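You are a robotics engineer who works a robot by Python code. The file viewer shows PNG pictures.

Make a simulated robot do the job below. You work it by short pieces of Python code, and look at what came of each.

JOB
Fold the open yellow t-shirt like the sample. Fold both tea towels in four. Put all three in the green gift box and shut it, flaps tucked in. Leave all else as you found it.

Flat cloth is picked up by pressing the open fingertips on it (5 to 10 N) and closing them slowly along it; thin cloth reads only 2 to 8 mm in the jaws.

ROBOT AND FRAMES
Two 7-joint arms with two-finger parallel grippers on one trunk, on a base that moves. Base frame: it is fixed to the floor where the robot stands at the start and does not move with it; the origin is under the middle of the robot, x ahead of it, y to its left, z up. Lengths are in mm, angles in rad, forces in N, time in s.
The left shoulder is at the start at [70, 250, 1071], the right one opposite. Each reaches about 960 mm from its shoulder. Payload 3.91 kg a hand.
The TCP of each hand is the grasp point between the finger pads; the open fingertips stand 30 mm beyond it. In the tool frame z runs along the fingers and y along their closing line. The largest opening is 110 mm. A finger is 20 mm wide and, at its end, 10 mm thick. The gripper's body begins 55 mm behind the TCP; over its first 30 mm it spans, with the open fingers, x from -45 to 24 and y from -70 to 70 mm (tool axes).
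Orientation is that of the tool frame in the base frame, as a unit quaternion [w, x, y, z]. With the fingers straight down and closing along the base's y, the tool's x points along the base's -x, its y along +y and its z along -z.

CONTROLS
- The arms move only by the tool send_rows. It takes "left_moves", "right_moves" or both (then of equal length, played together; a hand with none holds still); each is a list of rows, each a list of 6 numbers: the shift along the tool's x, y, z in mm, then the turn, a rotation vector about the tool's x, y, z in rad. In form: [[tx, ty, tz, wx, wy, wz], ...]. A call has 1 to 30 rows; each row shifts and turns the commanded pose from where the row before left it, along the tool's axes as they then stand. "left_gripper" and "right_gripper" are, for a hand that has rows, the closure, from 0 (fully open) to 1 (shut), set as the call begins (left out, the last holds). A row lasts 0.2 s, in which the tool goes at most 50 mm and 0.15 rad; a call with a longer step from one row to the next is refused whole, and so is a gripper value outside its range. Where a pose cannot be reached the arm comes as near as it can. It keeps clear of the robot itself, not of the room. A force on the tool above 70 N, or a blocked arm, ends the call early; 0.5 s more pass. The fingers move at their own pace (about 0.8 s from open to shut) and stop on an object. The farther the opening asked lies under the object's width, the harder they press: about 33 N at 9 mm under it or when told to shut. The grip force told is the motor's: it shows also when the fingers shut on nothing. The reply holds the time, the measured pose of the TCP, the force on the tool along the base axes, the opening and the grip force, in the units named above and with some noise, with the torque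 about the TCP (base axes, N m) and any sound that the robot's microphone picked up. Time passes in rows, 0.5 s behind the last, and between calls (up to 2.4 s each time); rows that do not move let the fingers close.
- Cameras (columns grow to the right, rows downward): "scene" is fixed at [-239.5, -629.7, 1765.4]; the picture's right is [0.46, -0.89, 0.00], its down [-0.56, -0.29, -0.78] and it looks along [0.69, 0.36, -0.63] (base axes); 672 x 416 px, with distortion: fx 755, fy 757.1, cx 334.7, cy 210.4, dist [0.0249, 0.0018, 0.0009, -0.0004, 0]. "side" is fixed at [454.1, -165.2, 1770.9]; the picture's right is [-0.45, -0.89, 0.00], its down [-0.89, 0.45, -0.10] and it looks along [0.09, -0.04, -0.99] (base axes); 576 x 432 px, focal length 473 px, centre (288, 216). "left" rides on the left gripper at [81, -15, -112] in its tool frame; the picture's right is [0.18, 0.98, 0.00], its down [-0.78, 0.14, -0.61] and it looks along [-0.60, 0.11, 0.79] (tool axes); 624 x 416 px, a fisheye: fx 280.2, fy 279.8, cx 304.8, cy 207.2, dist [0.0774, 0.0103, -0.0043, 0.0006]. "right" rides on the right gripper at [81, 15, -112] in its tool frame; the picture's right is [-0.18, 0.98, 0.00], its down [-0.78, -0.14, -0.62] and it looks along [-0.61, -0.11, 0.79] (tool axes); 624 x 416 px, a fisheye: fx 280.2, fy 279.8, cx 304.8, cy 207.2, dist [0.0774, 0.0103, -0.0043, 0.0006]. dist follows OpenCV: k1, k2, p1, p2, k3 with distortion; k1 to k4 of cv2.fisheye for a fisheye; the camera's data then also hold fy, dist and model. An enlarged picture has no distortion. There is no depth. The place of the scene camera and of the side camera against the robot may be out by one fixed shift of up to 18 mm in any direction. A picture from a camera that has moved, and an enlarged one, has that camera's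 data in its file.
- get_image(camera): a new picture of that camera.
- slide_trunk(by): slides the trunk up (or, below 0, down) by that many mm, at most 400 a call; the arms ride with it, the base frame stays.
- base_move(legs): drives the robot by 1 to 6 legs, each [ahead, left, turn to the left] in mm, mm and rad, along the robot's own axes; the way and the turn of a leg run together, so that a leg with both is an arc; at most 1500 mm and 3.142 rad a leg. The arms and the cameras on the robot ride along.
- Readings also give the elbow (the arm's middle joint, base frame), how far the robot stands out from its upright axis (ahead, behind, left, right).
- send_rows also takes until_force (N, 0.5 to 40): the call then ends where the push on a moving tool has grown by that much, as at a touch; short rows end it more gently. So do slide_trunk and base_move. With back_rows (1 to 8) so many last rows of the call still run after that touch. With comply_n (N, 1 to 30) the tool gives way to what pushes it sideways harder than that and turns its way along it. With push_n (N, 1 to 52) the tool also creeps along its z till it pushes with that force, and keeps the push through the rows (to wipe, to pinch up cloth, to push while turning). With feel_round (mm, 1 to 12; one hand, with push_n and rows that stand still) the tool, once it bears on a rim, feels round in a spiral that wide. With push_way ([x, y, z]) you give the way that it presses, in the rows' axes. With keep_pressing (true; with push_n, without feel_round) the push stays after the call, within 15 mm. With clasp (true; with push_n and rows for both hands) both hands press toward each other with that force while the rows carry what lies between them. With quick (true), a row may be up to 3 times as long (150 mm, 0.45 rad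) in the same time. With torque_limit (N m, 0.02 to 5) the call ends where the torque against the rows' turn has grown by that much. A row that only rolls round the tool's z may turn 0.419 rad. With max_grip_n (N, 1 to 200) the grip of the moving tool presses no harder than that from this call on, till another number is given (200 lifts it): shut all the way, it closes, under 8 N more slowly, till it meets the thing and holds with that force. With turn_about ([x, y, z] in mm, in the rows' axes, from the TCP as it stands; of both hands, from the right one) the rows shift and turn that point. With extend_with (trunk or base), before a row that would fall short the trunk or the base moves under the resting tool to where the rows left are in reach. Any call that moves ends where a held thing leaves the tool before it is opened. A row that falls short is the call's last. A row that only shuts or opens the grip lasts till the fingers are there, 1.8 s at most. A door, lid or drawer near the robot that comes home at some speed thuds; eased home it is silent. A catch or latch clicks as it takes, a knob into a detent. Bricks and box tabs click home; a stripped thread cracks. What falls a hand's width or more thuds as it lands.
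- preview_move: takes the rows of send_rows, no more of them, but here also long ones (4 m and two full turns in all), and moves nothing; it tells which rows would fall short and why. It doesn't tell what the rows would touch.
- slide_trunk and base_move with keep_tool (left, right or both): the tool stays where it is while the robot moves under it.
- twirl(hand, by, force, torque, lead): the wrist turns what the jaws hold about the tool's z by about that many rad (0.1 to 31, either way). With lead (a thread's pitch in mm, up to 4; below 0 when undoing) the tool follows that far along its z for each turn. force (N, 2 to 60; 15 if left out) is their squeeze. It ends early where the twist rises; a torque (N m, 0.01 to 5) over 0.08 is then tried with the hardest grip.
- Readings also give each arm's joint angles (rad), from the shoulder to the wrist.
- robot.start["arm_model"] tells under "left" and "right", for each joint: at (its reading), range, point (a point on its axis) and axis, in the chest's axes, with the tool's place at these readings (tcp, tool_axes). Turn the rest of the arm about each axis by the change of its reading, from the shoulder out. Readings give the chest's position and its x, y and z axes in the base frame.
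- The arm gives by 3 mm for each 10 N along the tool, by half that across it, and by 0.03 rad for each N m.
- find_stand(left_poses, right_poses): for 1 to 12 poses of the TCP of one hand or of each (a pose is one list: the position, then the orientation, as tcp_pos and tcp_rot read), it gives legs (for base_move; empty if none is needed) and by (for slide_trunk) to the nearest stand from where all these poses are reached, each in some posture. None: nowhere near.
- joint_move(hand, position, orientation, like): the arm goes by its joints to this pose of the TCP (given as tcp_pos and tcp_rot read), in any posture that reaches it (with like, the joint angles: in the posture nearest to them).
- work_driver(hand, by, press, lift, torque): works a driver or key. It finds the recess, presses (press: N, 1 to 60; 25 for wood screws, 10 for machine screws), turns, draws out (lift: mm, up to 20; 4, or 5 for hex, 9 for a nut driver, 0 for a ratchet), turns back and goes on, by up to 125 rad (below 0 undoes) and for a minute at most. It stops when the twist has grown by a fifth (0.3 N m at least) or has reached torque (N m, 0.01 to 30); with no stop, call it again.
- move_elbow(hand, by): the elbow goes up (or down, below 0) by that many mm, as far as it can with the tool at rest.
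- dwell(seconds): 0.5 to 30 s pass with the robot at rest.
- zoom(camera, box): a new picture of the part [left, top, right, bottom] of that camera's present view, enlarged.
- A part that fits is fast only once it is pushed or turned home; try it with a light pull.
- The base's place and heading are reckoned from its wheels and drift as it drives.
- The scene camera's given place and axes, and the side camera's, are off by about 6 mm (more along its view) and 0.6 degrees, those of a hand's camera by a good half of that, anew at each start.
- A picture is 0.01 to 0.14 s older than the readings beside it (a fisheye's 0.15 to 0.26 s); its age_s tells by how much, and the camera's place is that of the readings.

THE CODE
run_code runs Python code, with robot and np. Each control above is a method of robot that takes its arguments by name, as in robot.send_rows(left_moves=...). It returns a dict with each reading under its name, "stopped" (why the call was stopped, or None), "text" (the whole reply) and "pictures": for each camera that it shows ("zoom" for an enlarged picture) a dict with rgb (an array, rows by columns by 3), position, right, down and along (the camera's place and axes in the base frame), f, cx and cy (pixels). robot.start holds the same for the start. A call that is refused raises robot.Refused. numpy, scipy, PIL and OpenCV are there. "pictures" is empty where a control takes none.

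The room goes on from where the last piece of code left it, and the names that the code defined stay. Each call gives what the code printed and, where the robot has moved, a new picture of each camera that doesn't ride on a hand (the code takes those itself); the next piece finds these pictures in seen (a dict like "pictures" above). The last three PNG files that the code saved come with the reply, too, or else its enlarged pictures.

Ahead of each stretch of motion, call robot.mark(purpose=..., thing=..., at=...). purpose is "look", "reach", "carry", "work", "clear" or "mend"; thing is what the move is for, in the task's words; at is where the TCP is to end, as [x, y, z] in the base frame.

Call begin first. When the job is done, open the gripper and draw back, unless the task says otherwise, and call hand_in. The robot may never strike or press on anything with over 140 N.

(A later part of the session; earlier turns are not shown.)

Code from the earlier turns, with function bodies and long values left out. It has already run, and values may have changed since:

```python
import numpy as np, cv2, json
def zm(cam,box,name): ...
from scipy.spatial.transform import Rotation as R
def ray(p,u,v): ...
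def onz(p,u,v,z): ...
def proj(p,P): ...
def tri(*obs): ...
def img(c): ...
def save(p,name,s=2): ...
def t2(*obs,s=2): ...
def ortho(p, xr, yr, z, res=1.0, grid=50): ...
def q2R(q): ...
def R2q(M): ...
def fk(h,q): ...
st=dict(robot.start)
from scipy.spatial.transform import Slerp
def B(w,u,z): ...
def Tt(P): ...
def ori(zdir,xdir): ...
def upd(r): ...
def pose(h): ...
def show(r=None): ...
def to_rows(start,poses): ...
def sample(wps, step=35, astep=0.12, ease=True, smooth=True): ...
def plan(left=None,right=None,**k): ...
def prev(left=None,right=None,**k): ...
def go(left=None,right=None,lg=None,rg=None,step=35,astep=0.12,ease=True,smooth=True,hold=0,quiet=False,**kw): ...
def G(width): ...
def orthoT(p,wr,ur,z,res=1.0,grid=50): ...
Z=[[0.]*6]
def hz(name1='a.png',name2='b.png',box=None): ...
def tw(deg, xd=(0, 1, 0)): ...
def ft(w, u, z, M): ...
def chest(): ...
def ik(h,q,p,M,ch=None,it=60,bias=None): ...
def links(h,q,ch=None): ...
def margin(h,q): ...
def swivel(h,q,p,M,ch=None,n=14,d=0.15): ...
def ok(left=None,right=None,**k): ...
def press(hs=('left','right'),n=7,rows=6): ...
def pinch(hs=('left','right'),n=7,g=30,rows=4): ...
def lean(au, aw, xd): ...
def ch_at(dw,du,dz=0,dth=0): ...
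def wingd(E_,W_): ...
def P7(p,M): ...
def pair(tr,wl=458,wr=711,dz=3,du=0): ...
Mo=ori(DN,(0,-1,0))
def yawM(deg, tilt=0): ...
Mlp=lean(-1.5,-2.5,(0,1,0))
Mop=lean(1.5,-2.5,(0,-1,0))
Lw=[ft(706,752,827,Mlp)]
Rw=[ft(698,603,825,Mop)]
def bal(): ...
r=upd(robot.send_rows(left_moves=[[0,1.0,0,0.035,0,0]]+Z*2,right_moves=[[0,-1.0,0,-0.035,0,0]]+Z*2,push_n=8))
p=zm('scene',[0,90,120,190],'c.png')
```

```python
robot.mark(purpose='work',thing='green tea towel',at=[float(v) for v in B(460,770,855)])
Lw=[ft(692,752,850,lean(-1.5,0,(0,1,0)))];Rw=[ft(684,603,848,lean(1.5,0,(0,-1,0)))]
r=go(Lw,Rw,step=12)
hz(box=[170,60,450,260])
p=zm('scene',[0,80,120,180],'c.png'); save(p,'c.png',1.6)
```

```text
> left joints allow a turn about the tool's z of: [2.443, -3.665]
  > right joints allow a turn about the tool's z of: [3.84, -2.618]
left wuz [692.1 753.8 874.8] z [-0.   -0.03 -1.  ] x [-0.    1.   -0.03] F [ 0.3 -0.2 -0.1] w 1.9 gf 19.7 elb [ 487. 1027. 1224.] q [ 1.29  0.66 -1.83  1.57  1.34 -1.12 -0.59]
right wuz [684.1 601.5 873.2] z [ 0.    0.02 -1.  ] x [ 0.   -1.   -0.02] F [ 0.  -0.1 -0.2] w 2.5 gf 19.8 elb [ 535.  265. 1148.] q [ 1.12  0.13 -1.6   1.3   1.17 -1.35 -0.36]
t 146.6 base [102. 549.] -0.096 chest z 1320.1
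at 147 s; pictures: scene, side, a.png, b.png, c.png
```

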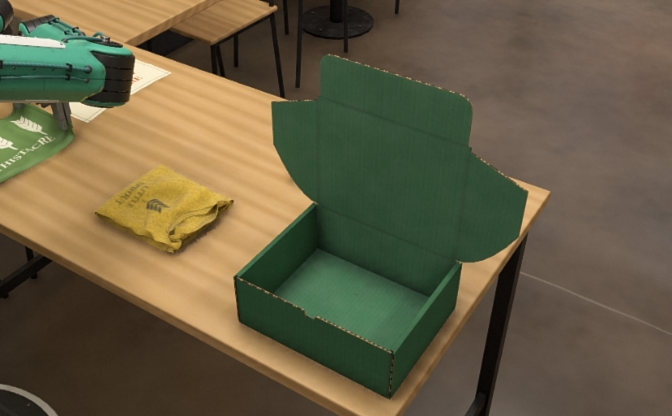

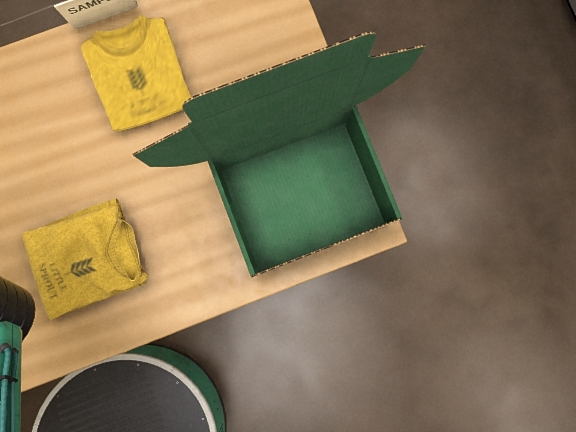

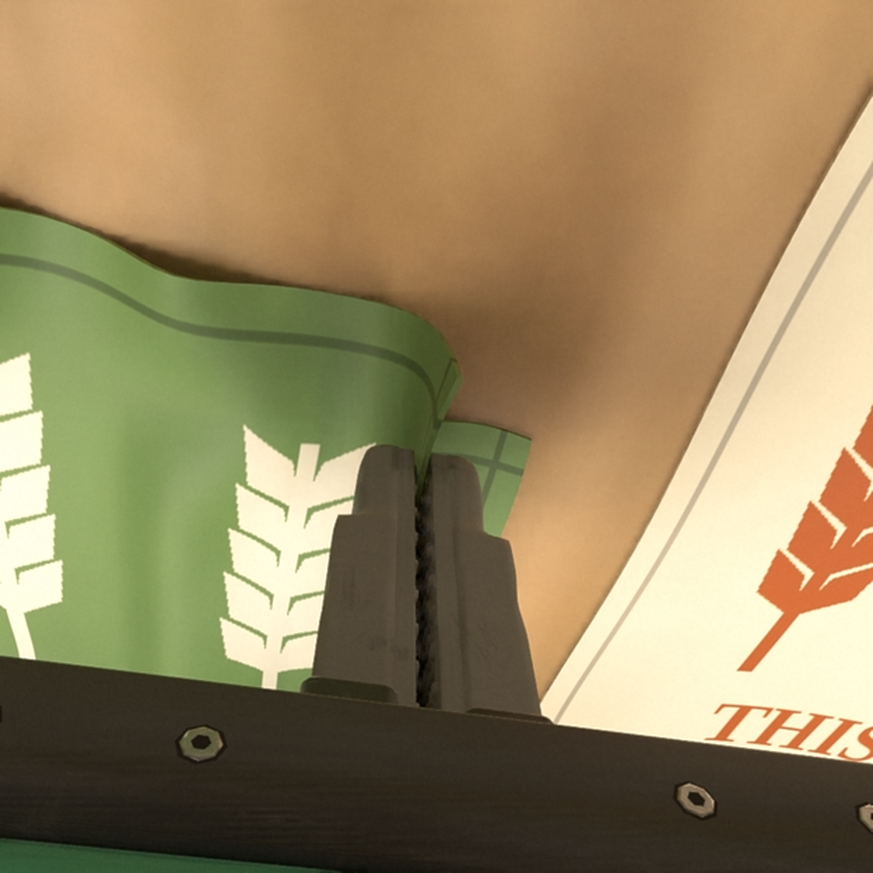

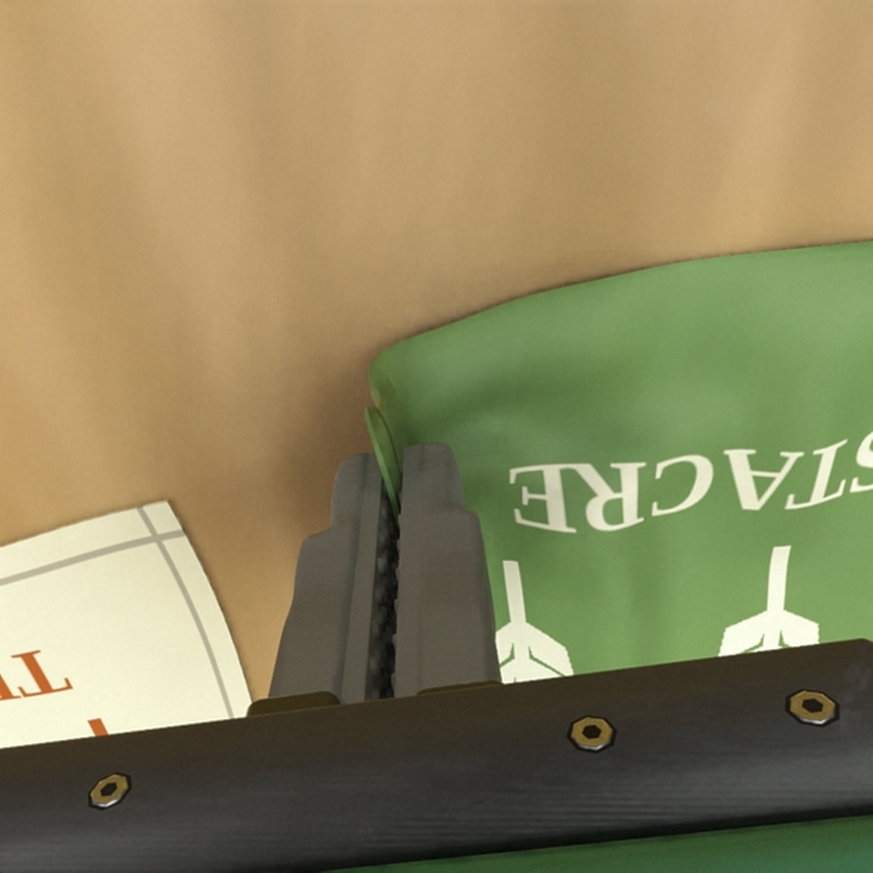

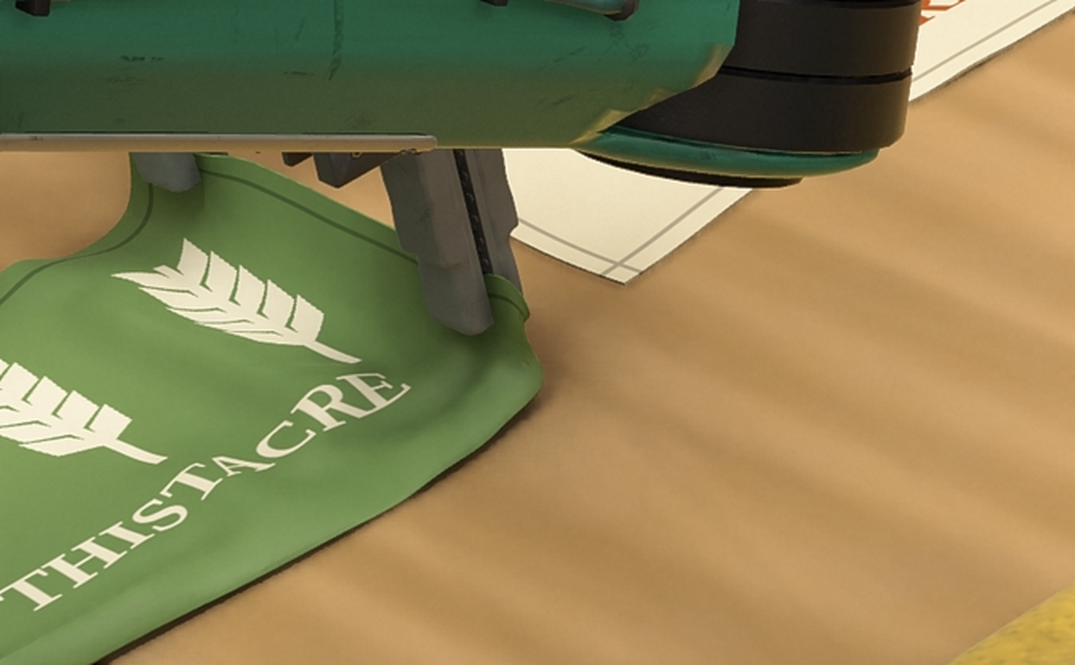

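```python
robot.mark(purpose='mend',thing='green tea towel',at=[float(v) for v in B(690,754,850)])
Ml0=lean(-1,0,(0,1,0))
r=go([ft(707,752,827,Ml0)],[ft(697,603,826,lean(1.5,0,(0,-1,0)))],step=14,quiet=True)
r=go([ft(707,752,827,Ml0),ft(700,753,838,Ml0),ft(690,754,836,Ml0)],None,lg=G(36),step=10)
La=img('left'); save(orthoT(La,(600,780),(680,860),819,0.25,25),'a.png',1)
p=zm('left',[170,60,450,260],'b.png'); save(p,'b.png',1.4)
```

```text
> left joints allow a turn about the tool's z of: [2.443, -3.665]
left wuz [689.4 754.9 866.2] z [-0.   -0.02 -1.  ] x [ 0.    1.   -0.02] F [ 0.3 -0.1  0.2] w 35.9 gf 0.1 elb [ 486. 1026. 1218.] q [ 1.27  0.66 -1.83  1.57  1.32 -1.12 -0.58]
right wuz [697.  602.7 857.3] z [ 0.    0.02 -1.  ] x [ 0.   -1.   -0.02] F [-0.5 -0.7  2.4] w 2.7 gf 20.2 elb [ 534.  274. 1142.] q [ 1.11  0.11 -1.6   1.21  1.17 -1.32 -0.41]
t 148.9 base [102. 549.] -0.096 chest z 1320.1
at 149 s; pictures: scene, side, a.png, b.png
```

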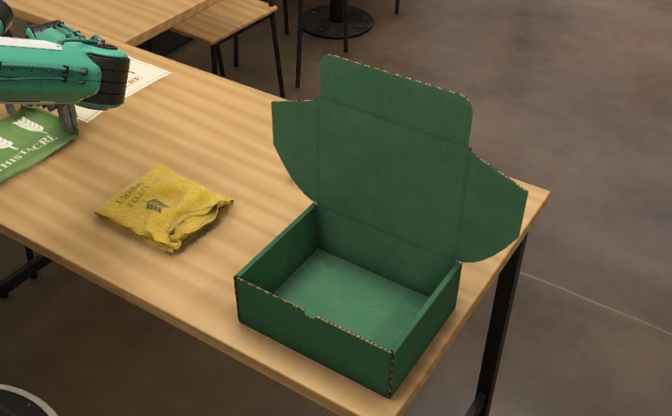

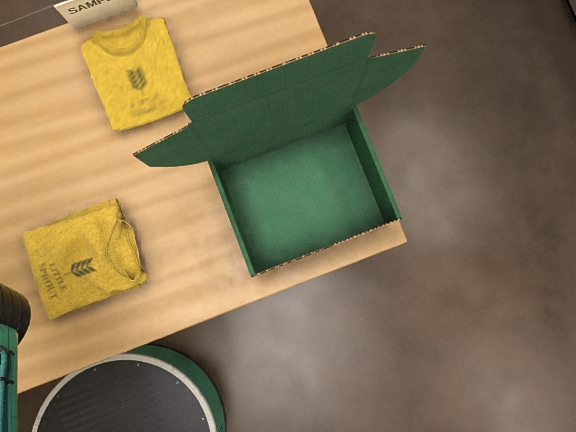

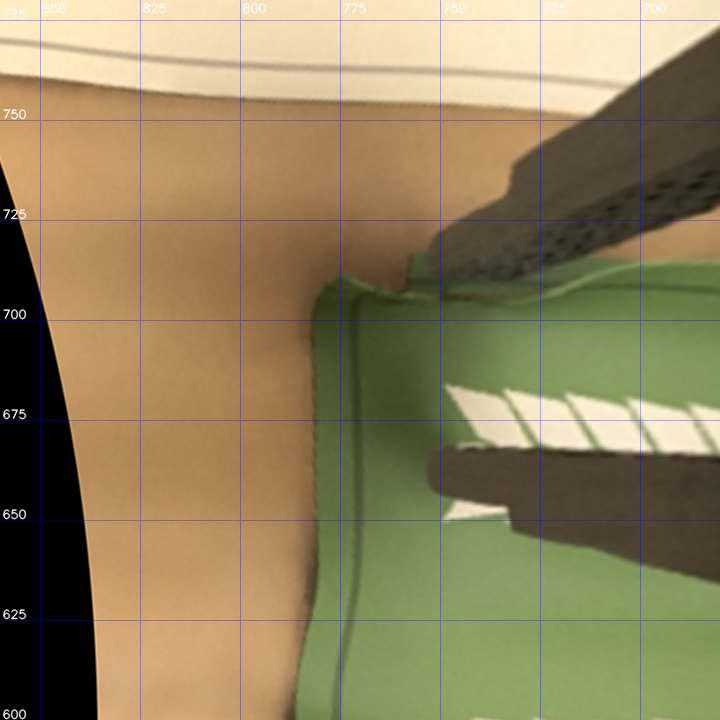

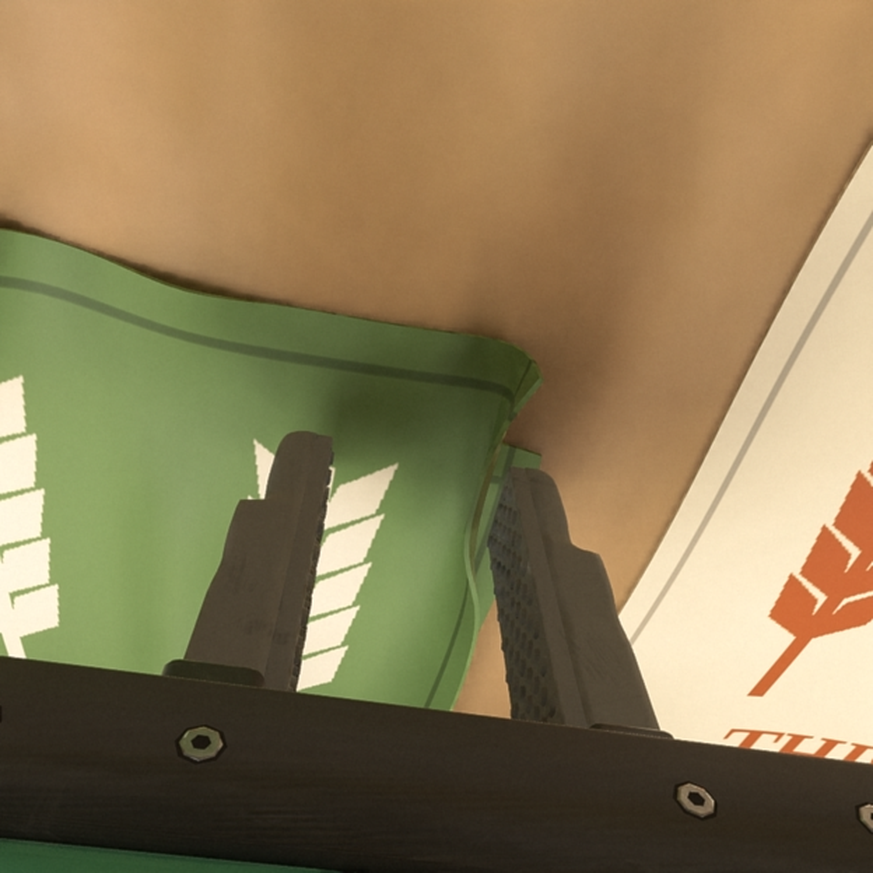

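```python
Lw=[ft(690,745,826,lean(-1.5,-1.7,(0,1,0)))]
if ok(Lw):
    r=go(Lw,None,step=10,quiet=True)
    press(hs=('left',),n=9,rows=4); bal()
    p=zm('left',[210,100,410,240],'b.png'); save(p,'b.png',1.4)
```

```text
2 rows: every row is in reach
  > left_mean force: [-0.15, 0.62, 4.71]
  > right_mean force: [-0.61, -0.57, 2.18]
  > left joints allow a turn about the tool's z of: [2.269, -3.665]
left wuz [690.7 745.3 850.1] z [-0.02 -0.02 -1.  ] x [ 0.    1.   -0.02] F [-1.3  1.3  9.8] w 35.7 gf 0.0 elb [ 493. 1013. 1210.] q [ 1.25  0.62 -1.84  1.51  1.35 -1.1  -0.6 ]
right wuz [696.6 602.1 857.3] z [ 0.    0.02 -1.  ] x [ 0.   -1.   -0.02] F [-0.3 -0.6  2.2] w 2.7 gf 19.8 elb [ 533.  275. 1141.] q [ 1.11  0.1  -1.6   1.21  1.17 -1.32 -0.41]
t 151.1 base [102. 549.] -0.096 chest z 1320.5
left tool torque [-0.084  0.078 -0.03 ] tool force [ 1.  -1.5 -9.8] y is [ 1.   -0.   -0.02]
right tool torque [ 0.036 -0.053  0.009] tool force [ 0.6  0.3 -2.2] y is [-1. -0. -0.]
at 151 s; pictures: scene, side, b.png
```

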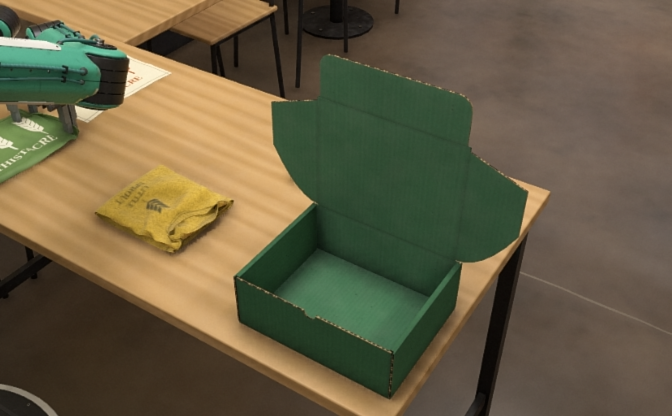

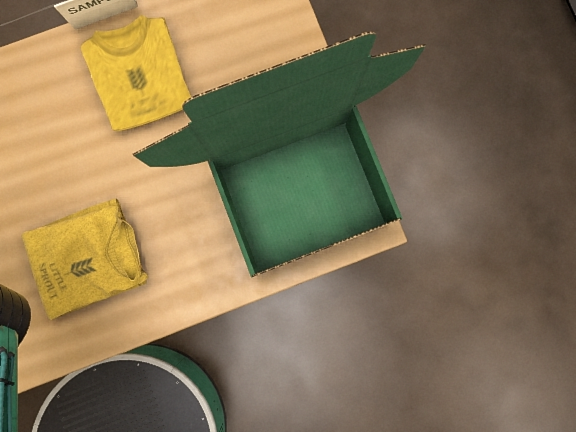

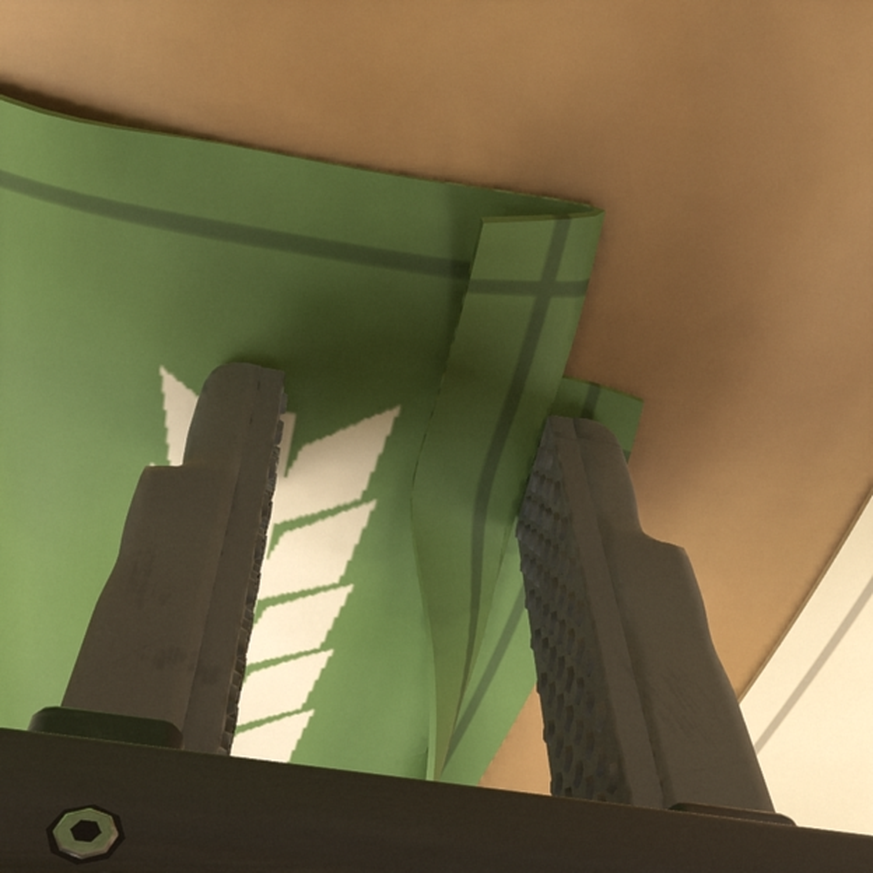

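```python
pinch(hs=('left',),n=9,g=20)
p=zm('left',[210,100,410,240],'a.png'); save(p,'a.png',1.4)
robot.mark(purpose='work',thing='green tea towel',at=[float(v) for v in B(470,760,855)])
Lw=[ft(672,746,852,lean(-1.5,0,(0,1,0)))];Rw=[ft(680,603,850,lean(1.5,0,(0,-1,0)))]
if st['left_grip_width']>3:
    r=go(Lw,Rw,step=12)
    p=zm('left',[170,60,450,260],'b.png'); save(p,'b.png',1.4)
    p=zm('scene',[0,80,120,180],'c.png'); save(p,'c.png',1.6)
```

```text
> left_mean force: [-0.67, 0.57, 10.55]
  > right_mean force: [-0.55, -0.31, 1.98]
  > left joints allow a turn about the tool's z of: [2.269, -3.665]
left wuz [690.7 743.8 852.1] z [-0.03 -0.03 -1.  ] x [ 0.    1.   -0.03] F [-1.3 -0.4 10.1] w 6.1 gf 22.1 elb [ 493. 1013. 1210.] q [ 1.25  0.62 -1.83  1.51  1.35 -1.11 -0.61]
right wuz [696.6 601.9 857.3] z [ 0.    0.02 -1.  ] x [ 0.   -1.   -0.02] F [-0.5 -0.2  2.1] w 2.7 gf 19.6 elb [ 533.  275. 1141.] q [ 1.11  0.1  -1.6   1.21  1.17 -1.32 -0.41]
t 153.2 base [102. 549.] -0.096 chest z 1320.3
  > left joints allow a turn about the tool's z of: [2.443, -3.665]
  > right joints allow a turn about the tool's z of: [3.84, -2.618]
left wuz [671.8 747.9 877.5] z [-0.   -0.02 -1.  ] x [ 0.    1.   -0.02] F [ 0.3 -0.3 -0.2] w 1.9 gf 20.0 elb [ 483. 1033. 1224.] q [ 1.28  0.68 -1.83  1.64  1.31 -1.14 -0.53]
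right wuz [680.4 602.7 879.8] z [-0.    0.03 -1.  ] x [-0.01 -1.   -0.03] F [-0.4  0.3 -0.1] w 2.5 gf 19.8 elb [ 536.  261. 1148.] q [ 1.12  0.14 -1.59  1.32  1.17 -1.36 -0.34]
t 154.8 base [102. 549.] -0.096 chest z 1319.9
at 155 s; pictures: scene, side, a.png, b.png, c.png
```

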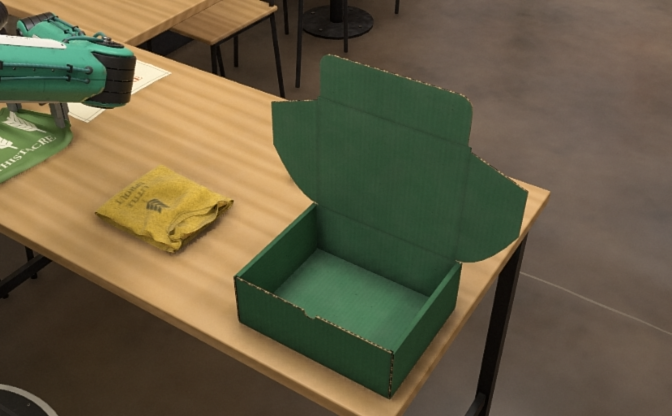

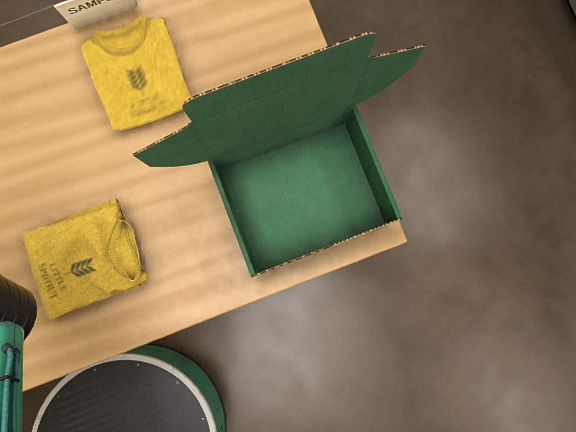

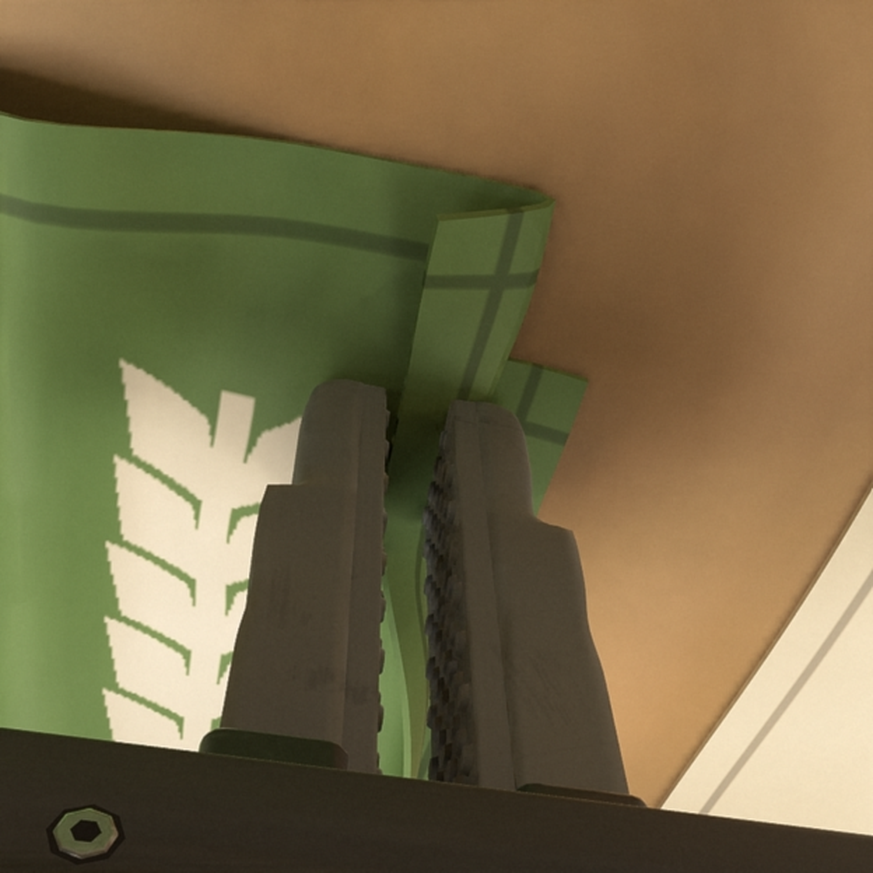

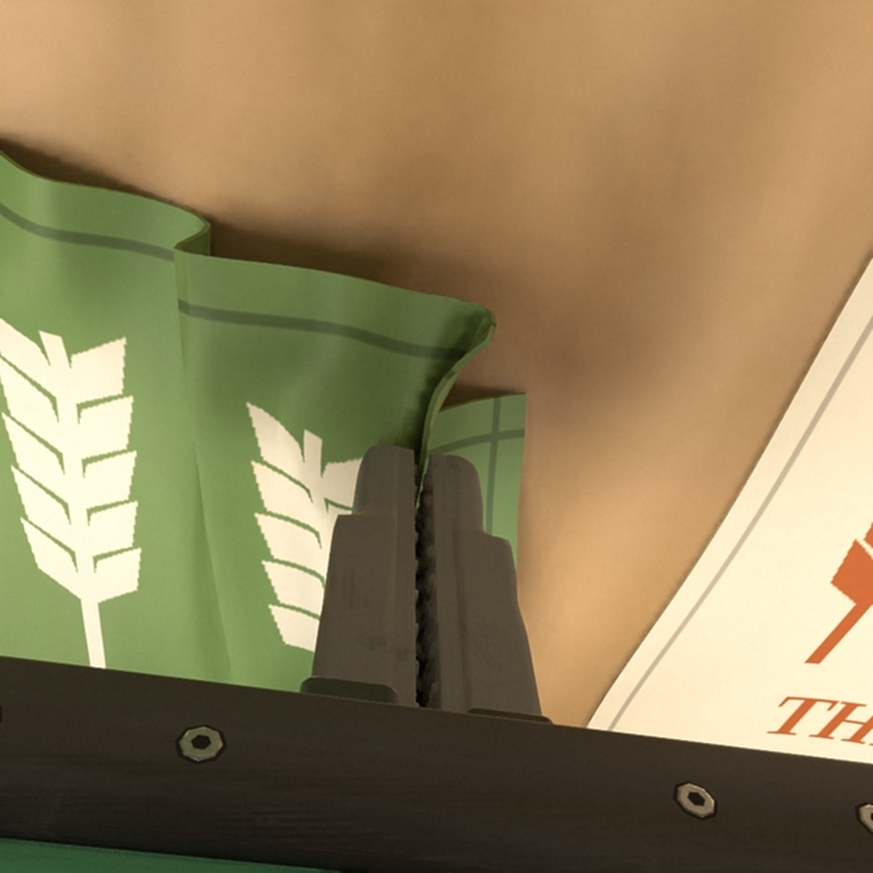

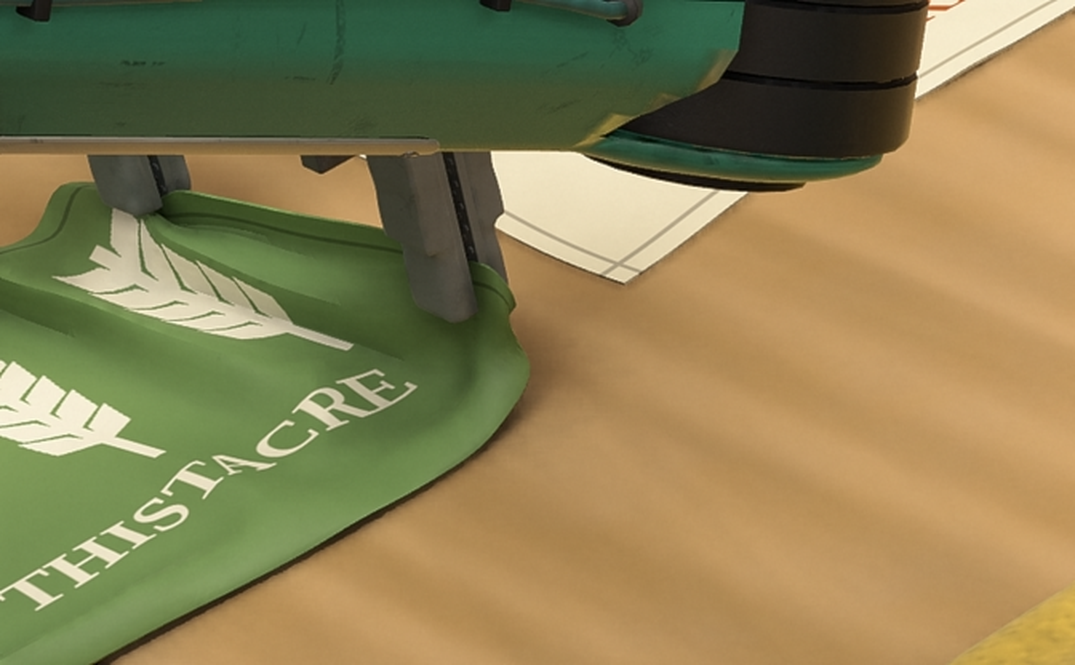

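```python
robot.mark(purpose='mend',thing='green tea towel',at=[float(v) for v in B(700,750,855)])
Ml0=lean(-8,0,(0,1,0)); Mo0=lean(8,0,(0,-1,0))
r=go([ft(706,750,835,lean(-4,-5,(0,1,0)))],[ft(695,603,845,lean(4,0,(0,-1,0)))],step=14,quiet=True)
r=upd(robot.send_rows(left_moves=Z,left_gripper=G(50)))
Lw=[ft(712,760,860,Ml0),ft(705,790,880,Ml0)];Rw=[ft(693,603,860,Mo0),ft(675,603,905,Mo0)]
if ok(Lw,Rw,step=18):
    r=go(Lw,Rw,step=18)
    p=zm('left',[140,40,480,300],'a.png'); save(p,'a.png',1.4)
    p=zm('right',[140,40,480,300],'b.png'); save(p,'b.png',1.4)
    p=zm('scene',[0,70,130,180],'c.png'); save(p,'c.png',1.6)
```

```text
6 rows: every row is in reach
  > left joints allow a turn about the tool's z of: [2.094, -3.665]
  > right joints allow a turn about the tool's z of: [3.84, -2.618]
left wuz [704.8 795.2 909.4] z [ 0.   -0.14 -0.99] x [-0.    0.99 -0.14] F [ 0.3 -0.3  0.1] w 49.9 gf 0.1 elb [ 459. 1067. 1237.] q [ 1.3   0.79 -1.76  1.59  1.46 -1.09 -0.76]
right wuz [675.3 598.5 934.5] z [-0.    0.14 -0.99] x [-0.   -0.99 -0.14] F [-0.7 -0.2 -0.3] w 2.5 gf 19.5 elb [ 539.  227. 1164.] q [ 1.16  0.23 -1.52  1.47  1.22 -1.35 -0.32]
t 158.7 base [102. 549.] -0.096 chest z 1319.2
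at 159 s; pictures: scene, side, a.png, b.png, c.png
```

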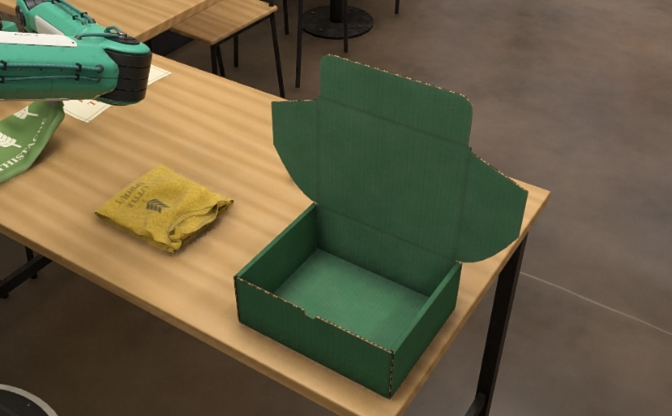

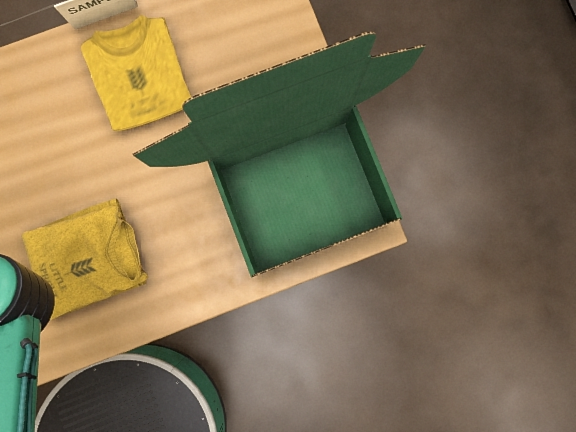

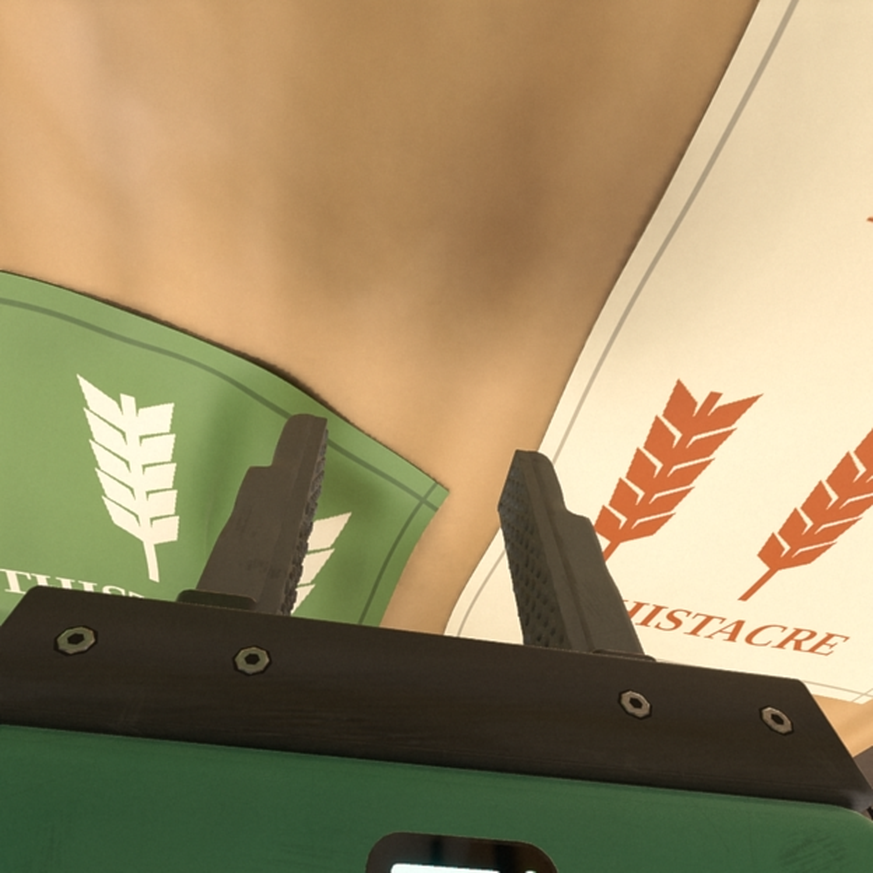

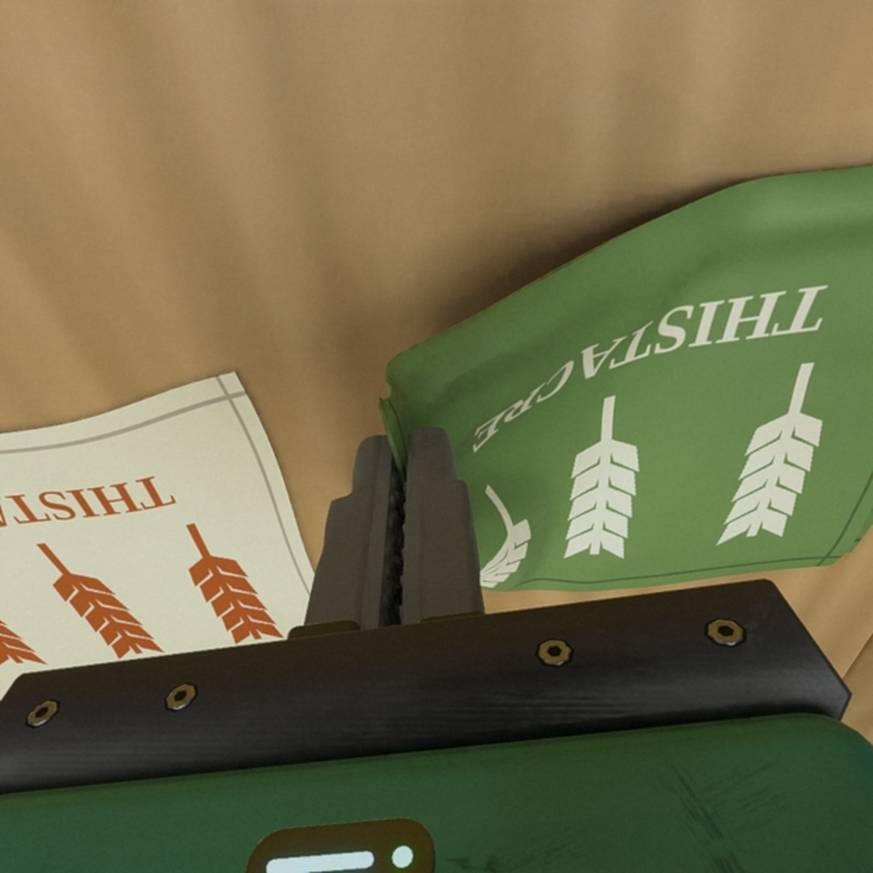

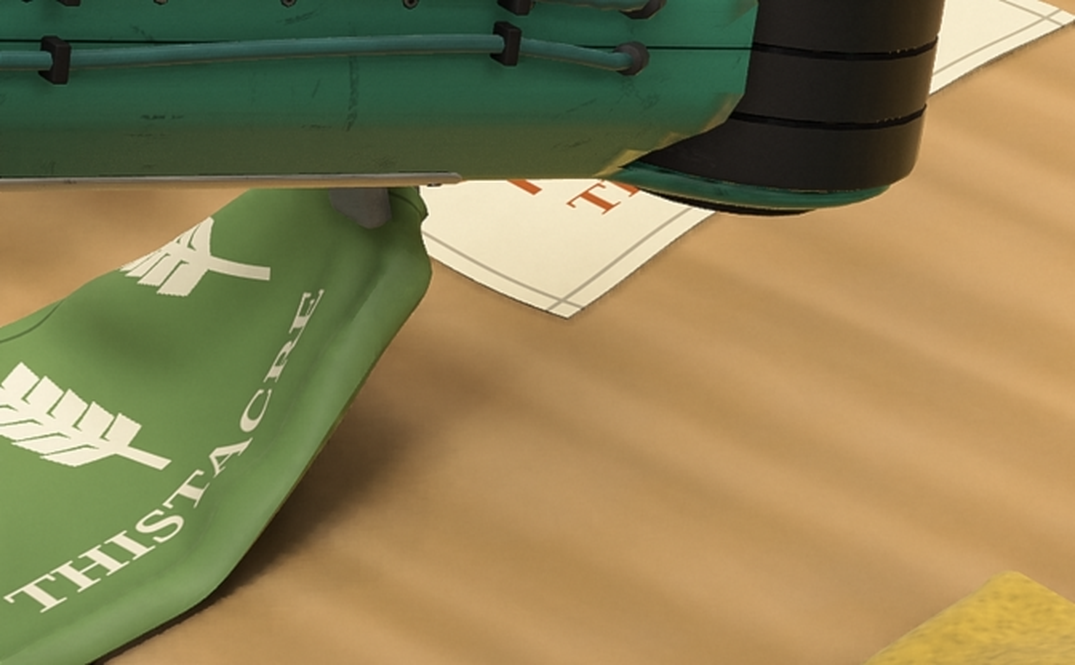

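```python
La=img('left'); save(orthoT(La,(420,780),(660,860),819,0.4,25),'a.png',1)
p=zm('left',[250,140,370,250],'b.png'); save(p,'b.png',1.4)
```

```text
at 159 s; pictures: a.png, b.png
```

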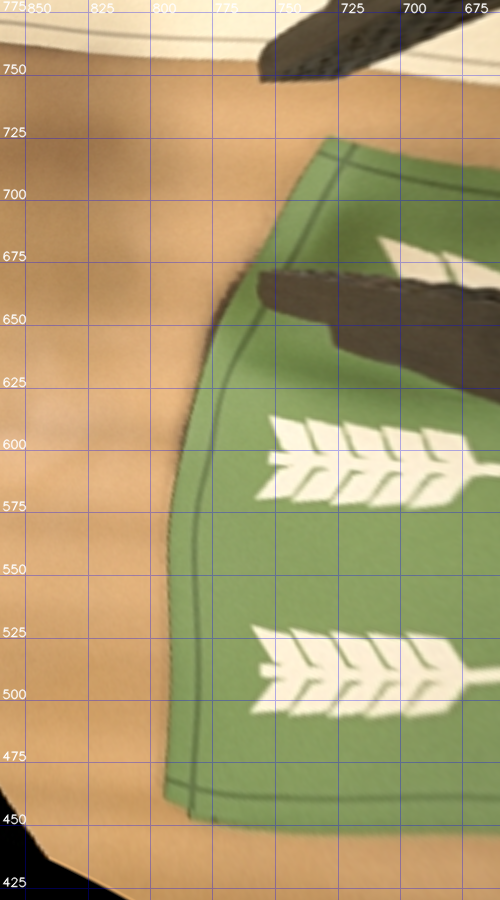

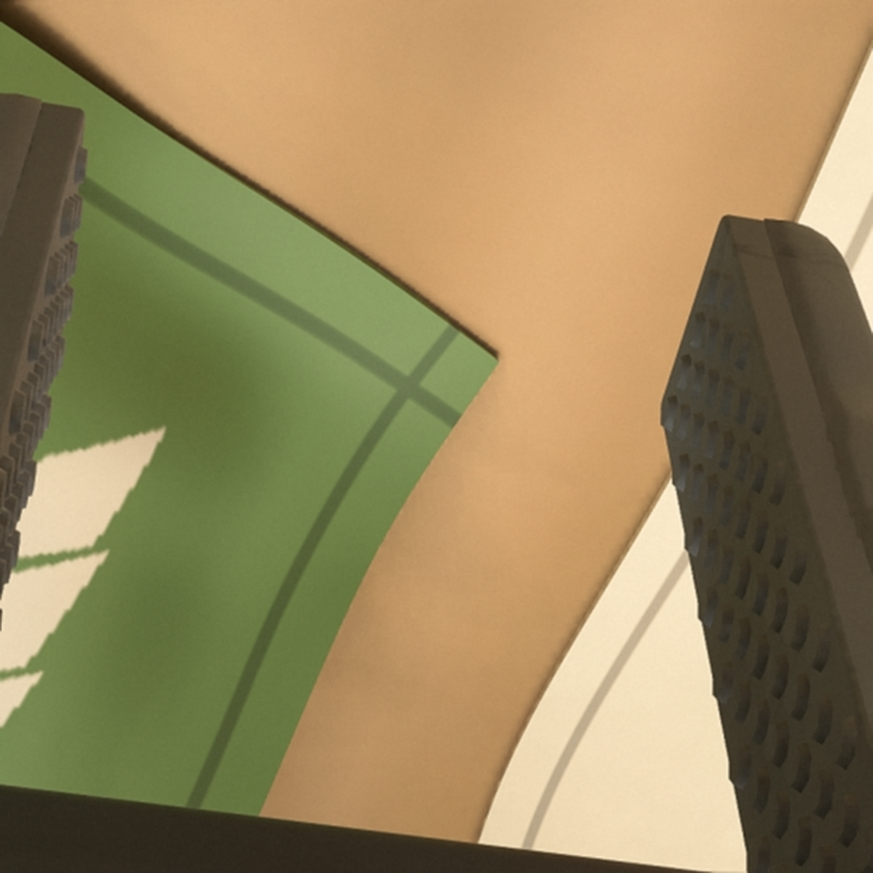

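```python
Lw=[ft(700,770,875,lean(-5,0,(0,1,0))),ft(697,755,862,lean(-4,0,(0,1,0)))];Rw=[ft(690,596,865,lean(6,0,(0,-1,0))),ft(700,590,829,lean(4,0,(0,-1,0)))]
if ok(Lw,Rw,step=18):
    r=go(Lw,Rw,step=18)
    La=img('left'); save(orthoT(La,(420,780),(640,860),819,0.4,25),'a.png',1)
    p=zm('left',[170,60,450,280],'b.png'); save(p,'b.png',1.4)
    p=zm('scene',[0,80,120,180],'c.png'); save(p,'c.png',1.6)
```

```text
6 rows: every row is in reach
  > left joints allow a turn about the tool's z of: [2.269, -3.665]
  > right joints allow a turn about the tool's z of: [4.014, -2.618]
left wuz [696.7 756.8 891.5] z [-0.   -0.07 -1.  ] x [-0.    1.   -0.07] F [0.3 0.  0. ] w 49.9 gf 0.0 elb [ 482. 1037. 1230.] q [ 1.3   0.69 -1.8   1.58  1.38 -1.12 -0.62]
right wuz [699.9 587.9 859. ] z [-0.    0.07 -1.  ] x [ 0.01 -1.   -0.07] F [-0.1 -0.4  0.8] w 2.5 gf 20.1 elb [ 532.  254. 1142.] q [ 1.11  0.16 -1.59  1.25  1.19 -1.28 -0.44]
t 160.7 base [102. 549.] -0.096 chest z 1319.7
at 161 s; pictures: scene, side, a.png, b.png, c.png
```

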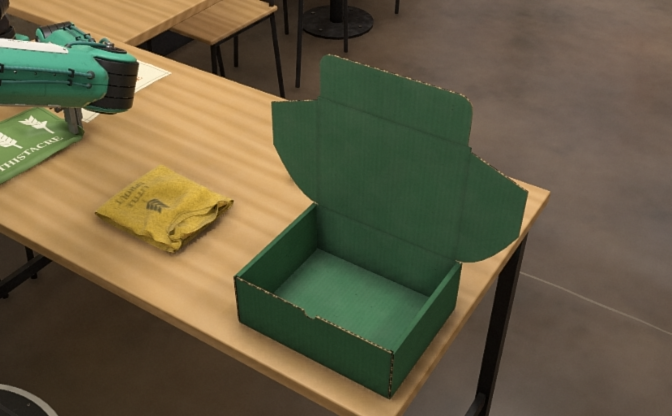

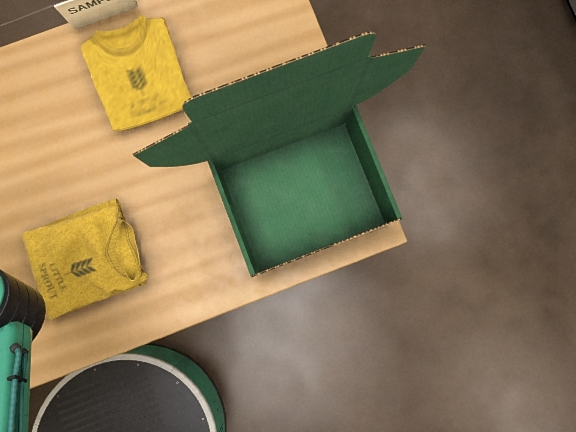

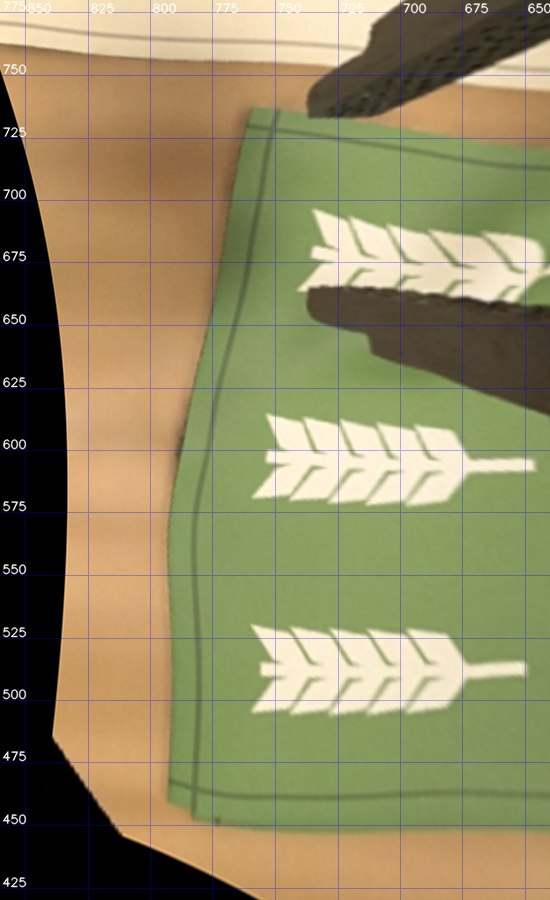

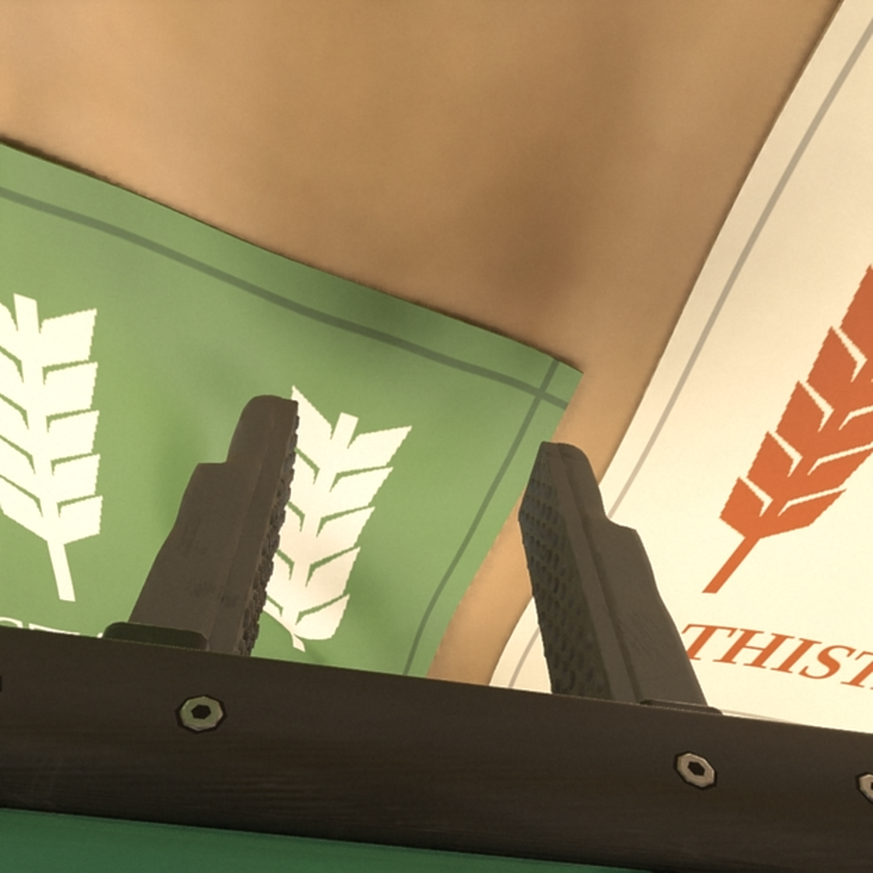

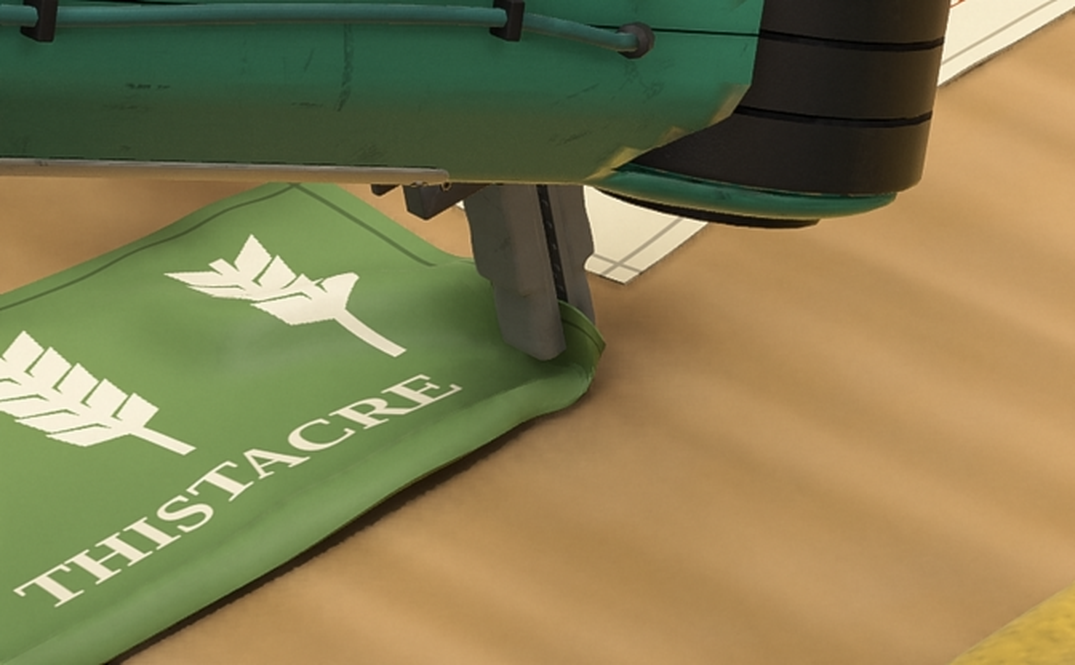

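```python
def track(h,q,poses,ch=None,n=6):
    c,C=ch or chest(); out=[]
    for p,M in poses:
        P,Mm,_,_=fk(h,q); p0=C@P+c; M0=C@Mm; sl=Slerp([0,1],R.from_matrix([M0,M]))
        for t in np.linspace(0,1,n+1)[1:]:
            q,e=ik(h,q,p0+(B(*p)-p0)*t,sl(t).as_matrix(),ch)
        S_,E_,W_,P_=links(h,q,ch); print(h,np.round(p),'q',q.round(2),'m',margin(h,q).min().round(2),'E',E_.round(),'W',W_.round(),'e',round(e,3))
    return q
for dw in(0,-100):
    print('base',dw)
    ch=ch_at(dw,0); xr=(0,-1,0)
    track('right',st['right_joint angles'],[ft(633,460,1030,Mo),ft(633,700,830,Mo),ft(500,560,920,tw(25,xr)),ft(360,520,850,tw(70,xr)),ft(405,520,818,tw(75,xr)),ft(520,520,940,tw(30,xr)),ft(650,520,830,tw(-20,xr))],ch)
```

```text
base 0
right [ 633.  460. 1060.] q [ 1.34  0.55 -1.47  1.88  1.38 -1.6  -0.25] m 0.41 E [ 521.  107. 1242.] W [ 633.  460. 1250.] e 0.0
right [633. 700. 860.] q [ 1.09 -0.09 -1.65  1.17  1.14 -1.36 -0.24] m 0.31 E [ 529.  355. 1136.] W [ 633.  700. 1050.] e 0.0
right [487. 560. 947.] q [ 1.18  0.26 -1.86  2.16  0.64 -1.65  0.42] m 0.36 E [ 539.  217. 1166.] W [ 407.  560. 1119.] e 0.0
right [332. 520. 860.] q [ 0.82 -0.07 -2.55  1.99 -0.23 -2.36  0.84] m -0.35 E [ 457.  339. 1036.] W [153. 520. 925.] e 0.0
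right [376. 520. 826.] q [ 0.84 -0.06 -2.58  1.84 -0.26 -2.26  0.87] m -0.25 E [ 465.  333. 1042.] W [192. 520. 875.] e 0.0
right [505. 520. 966.] q [ 1.32  0.33 -1.97  2.24  0.61 -1.6   0.49] m 0.27 E [ 549.  188. 1218.] W [ 410.  520. 1130.] e 0.0
right [660. 520. 858.] q [ 1.23  0.23 -1.8   1.22  1.66 -1.35 -0.59] m 0.63 E [ 548.  230. 1184.] W [ 725.  520. 1037.] e 0.0
base -100
right [ 633.  460. 1060.] q [ 1.37  0.45 -1.46  1.54  1.39 -1.58 -0.49] m 0.43 E [ 441.  143. 1250.] W [ 633.  460. 1250.] e 0.0
right [633. 700. 860.] q [ 1.13 -0.23 -1.6   0.71  1.23 -1.3  -0.57] m 0.17 E [ 426.  412. 1156.] W [ 633.  700. 1050.] e 0.0
right [487. 560. 947.] q [ 1.24  0.3  -1.8   1.95  0.72 -1.48  0.21] m 0.53 E [ 444.  199. 1192.] W [ 407.  560. 1119.] e 0.0
right [332. 520. 860.] q [ 0.93  0.1  -2.39  1.97 -0.32 -2.11  0.7 ] m -0.1 E [ 388.  272. 1068.] W [153. 520. 925.] e 0.0
right [376. 520. 826.] q [ 0.93  0.1  -2.41  1.8  -0.36 -2.01  0.75] m -0.0 E [ 389.  273. 1069.] W [192. 520. 875.] e 0.0
right [505. 520. 966.] q [ 1.37  0.38 -1.91  2.03  0.69 -1.41  0.28] m 0.48 E [ 448.  168. 1240.] W [ 410.  520. 1131.] e 0.0
right [660. 520. 858.] q [ 1.22  0.02 -1.75  0.67  1.71 -1.45 -0.92] m 0.42 E [ 453.  313. 1179.] W [ 725.  520. 1037.] e 0.0
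at 161 s; pictures: none, as the robot has not moved
```

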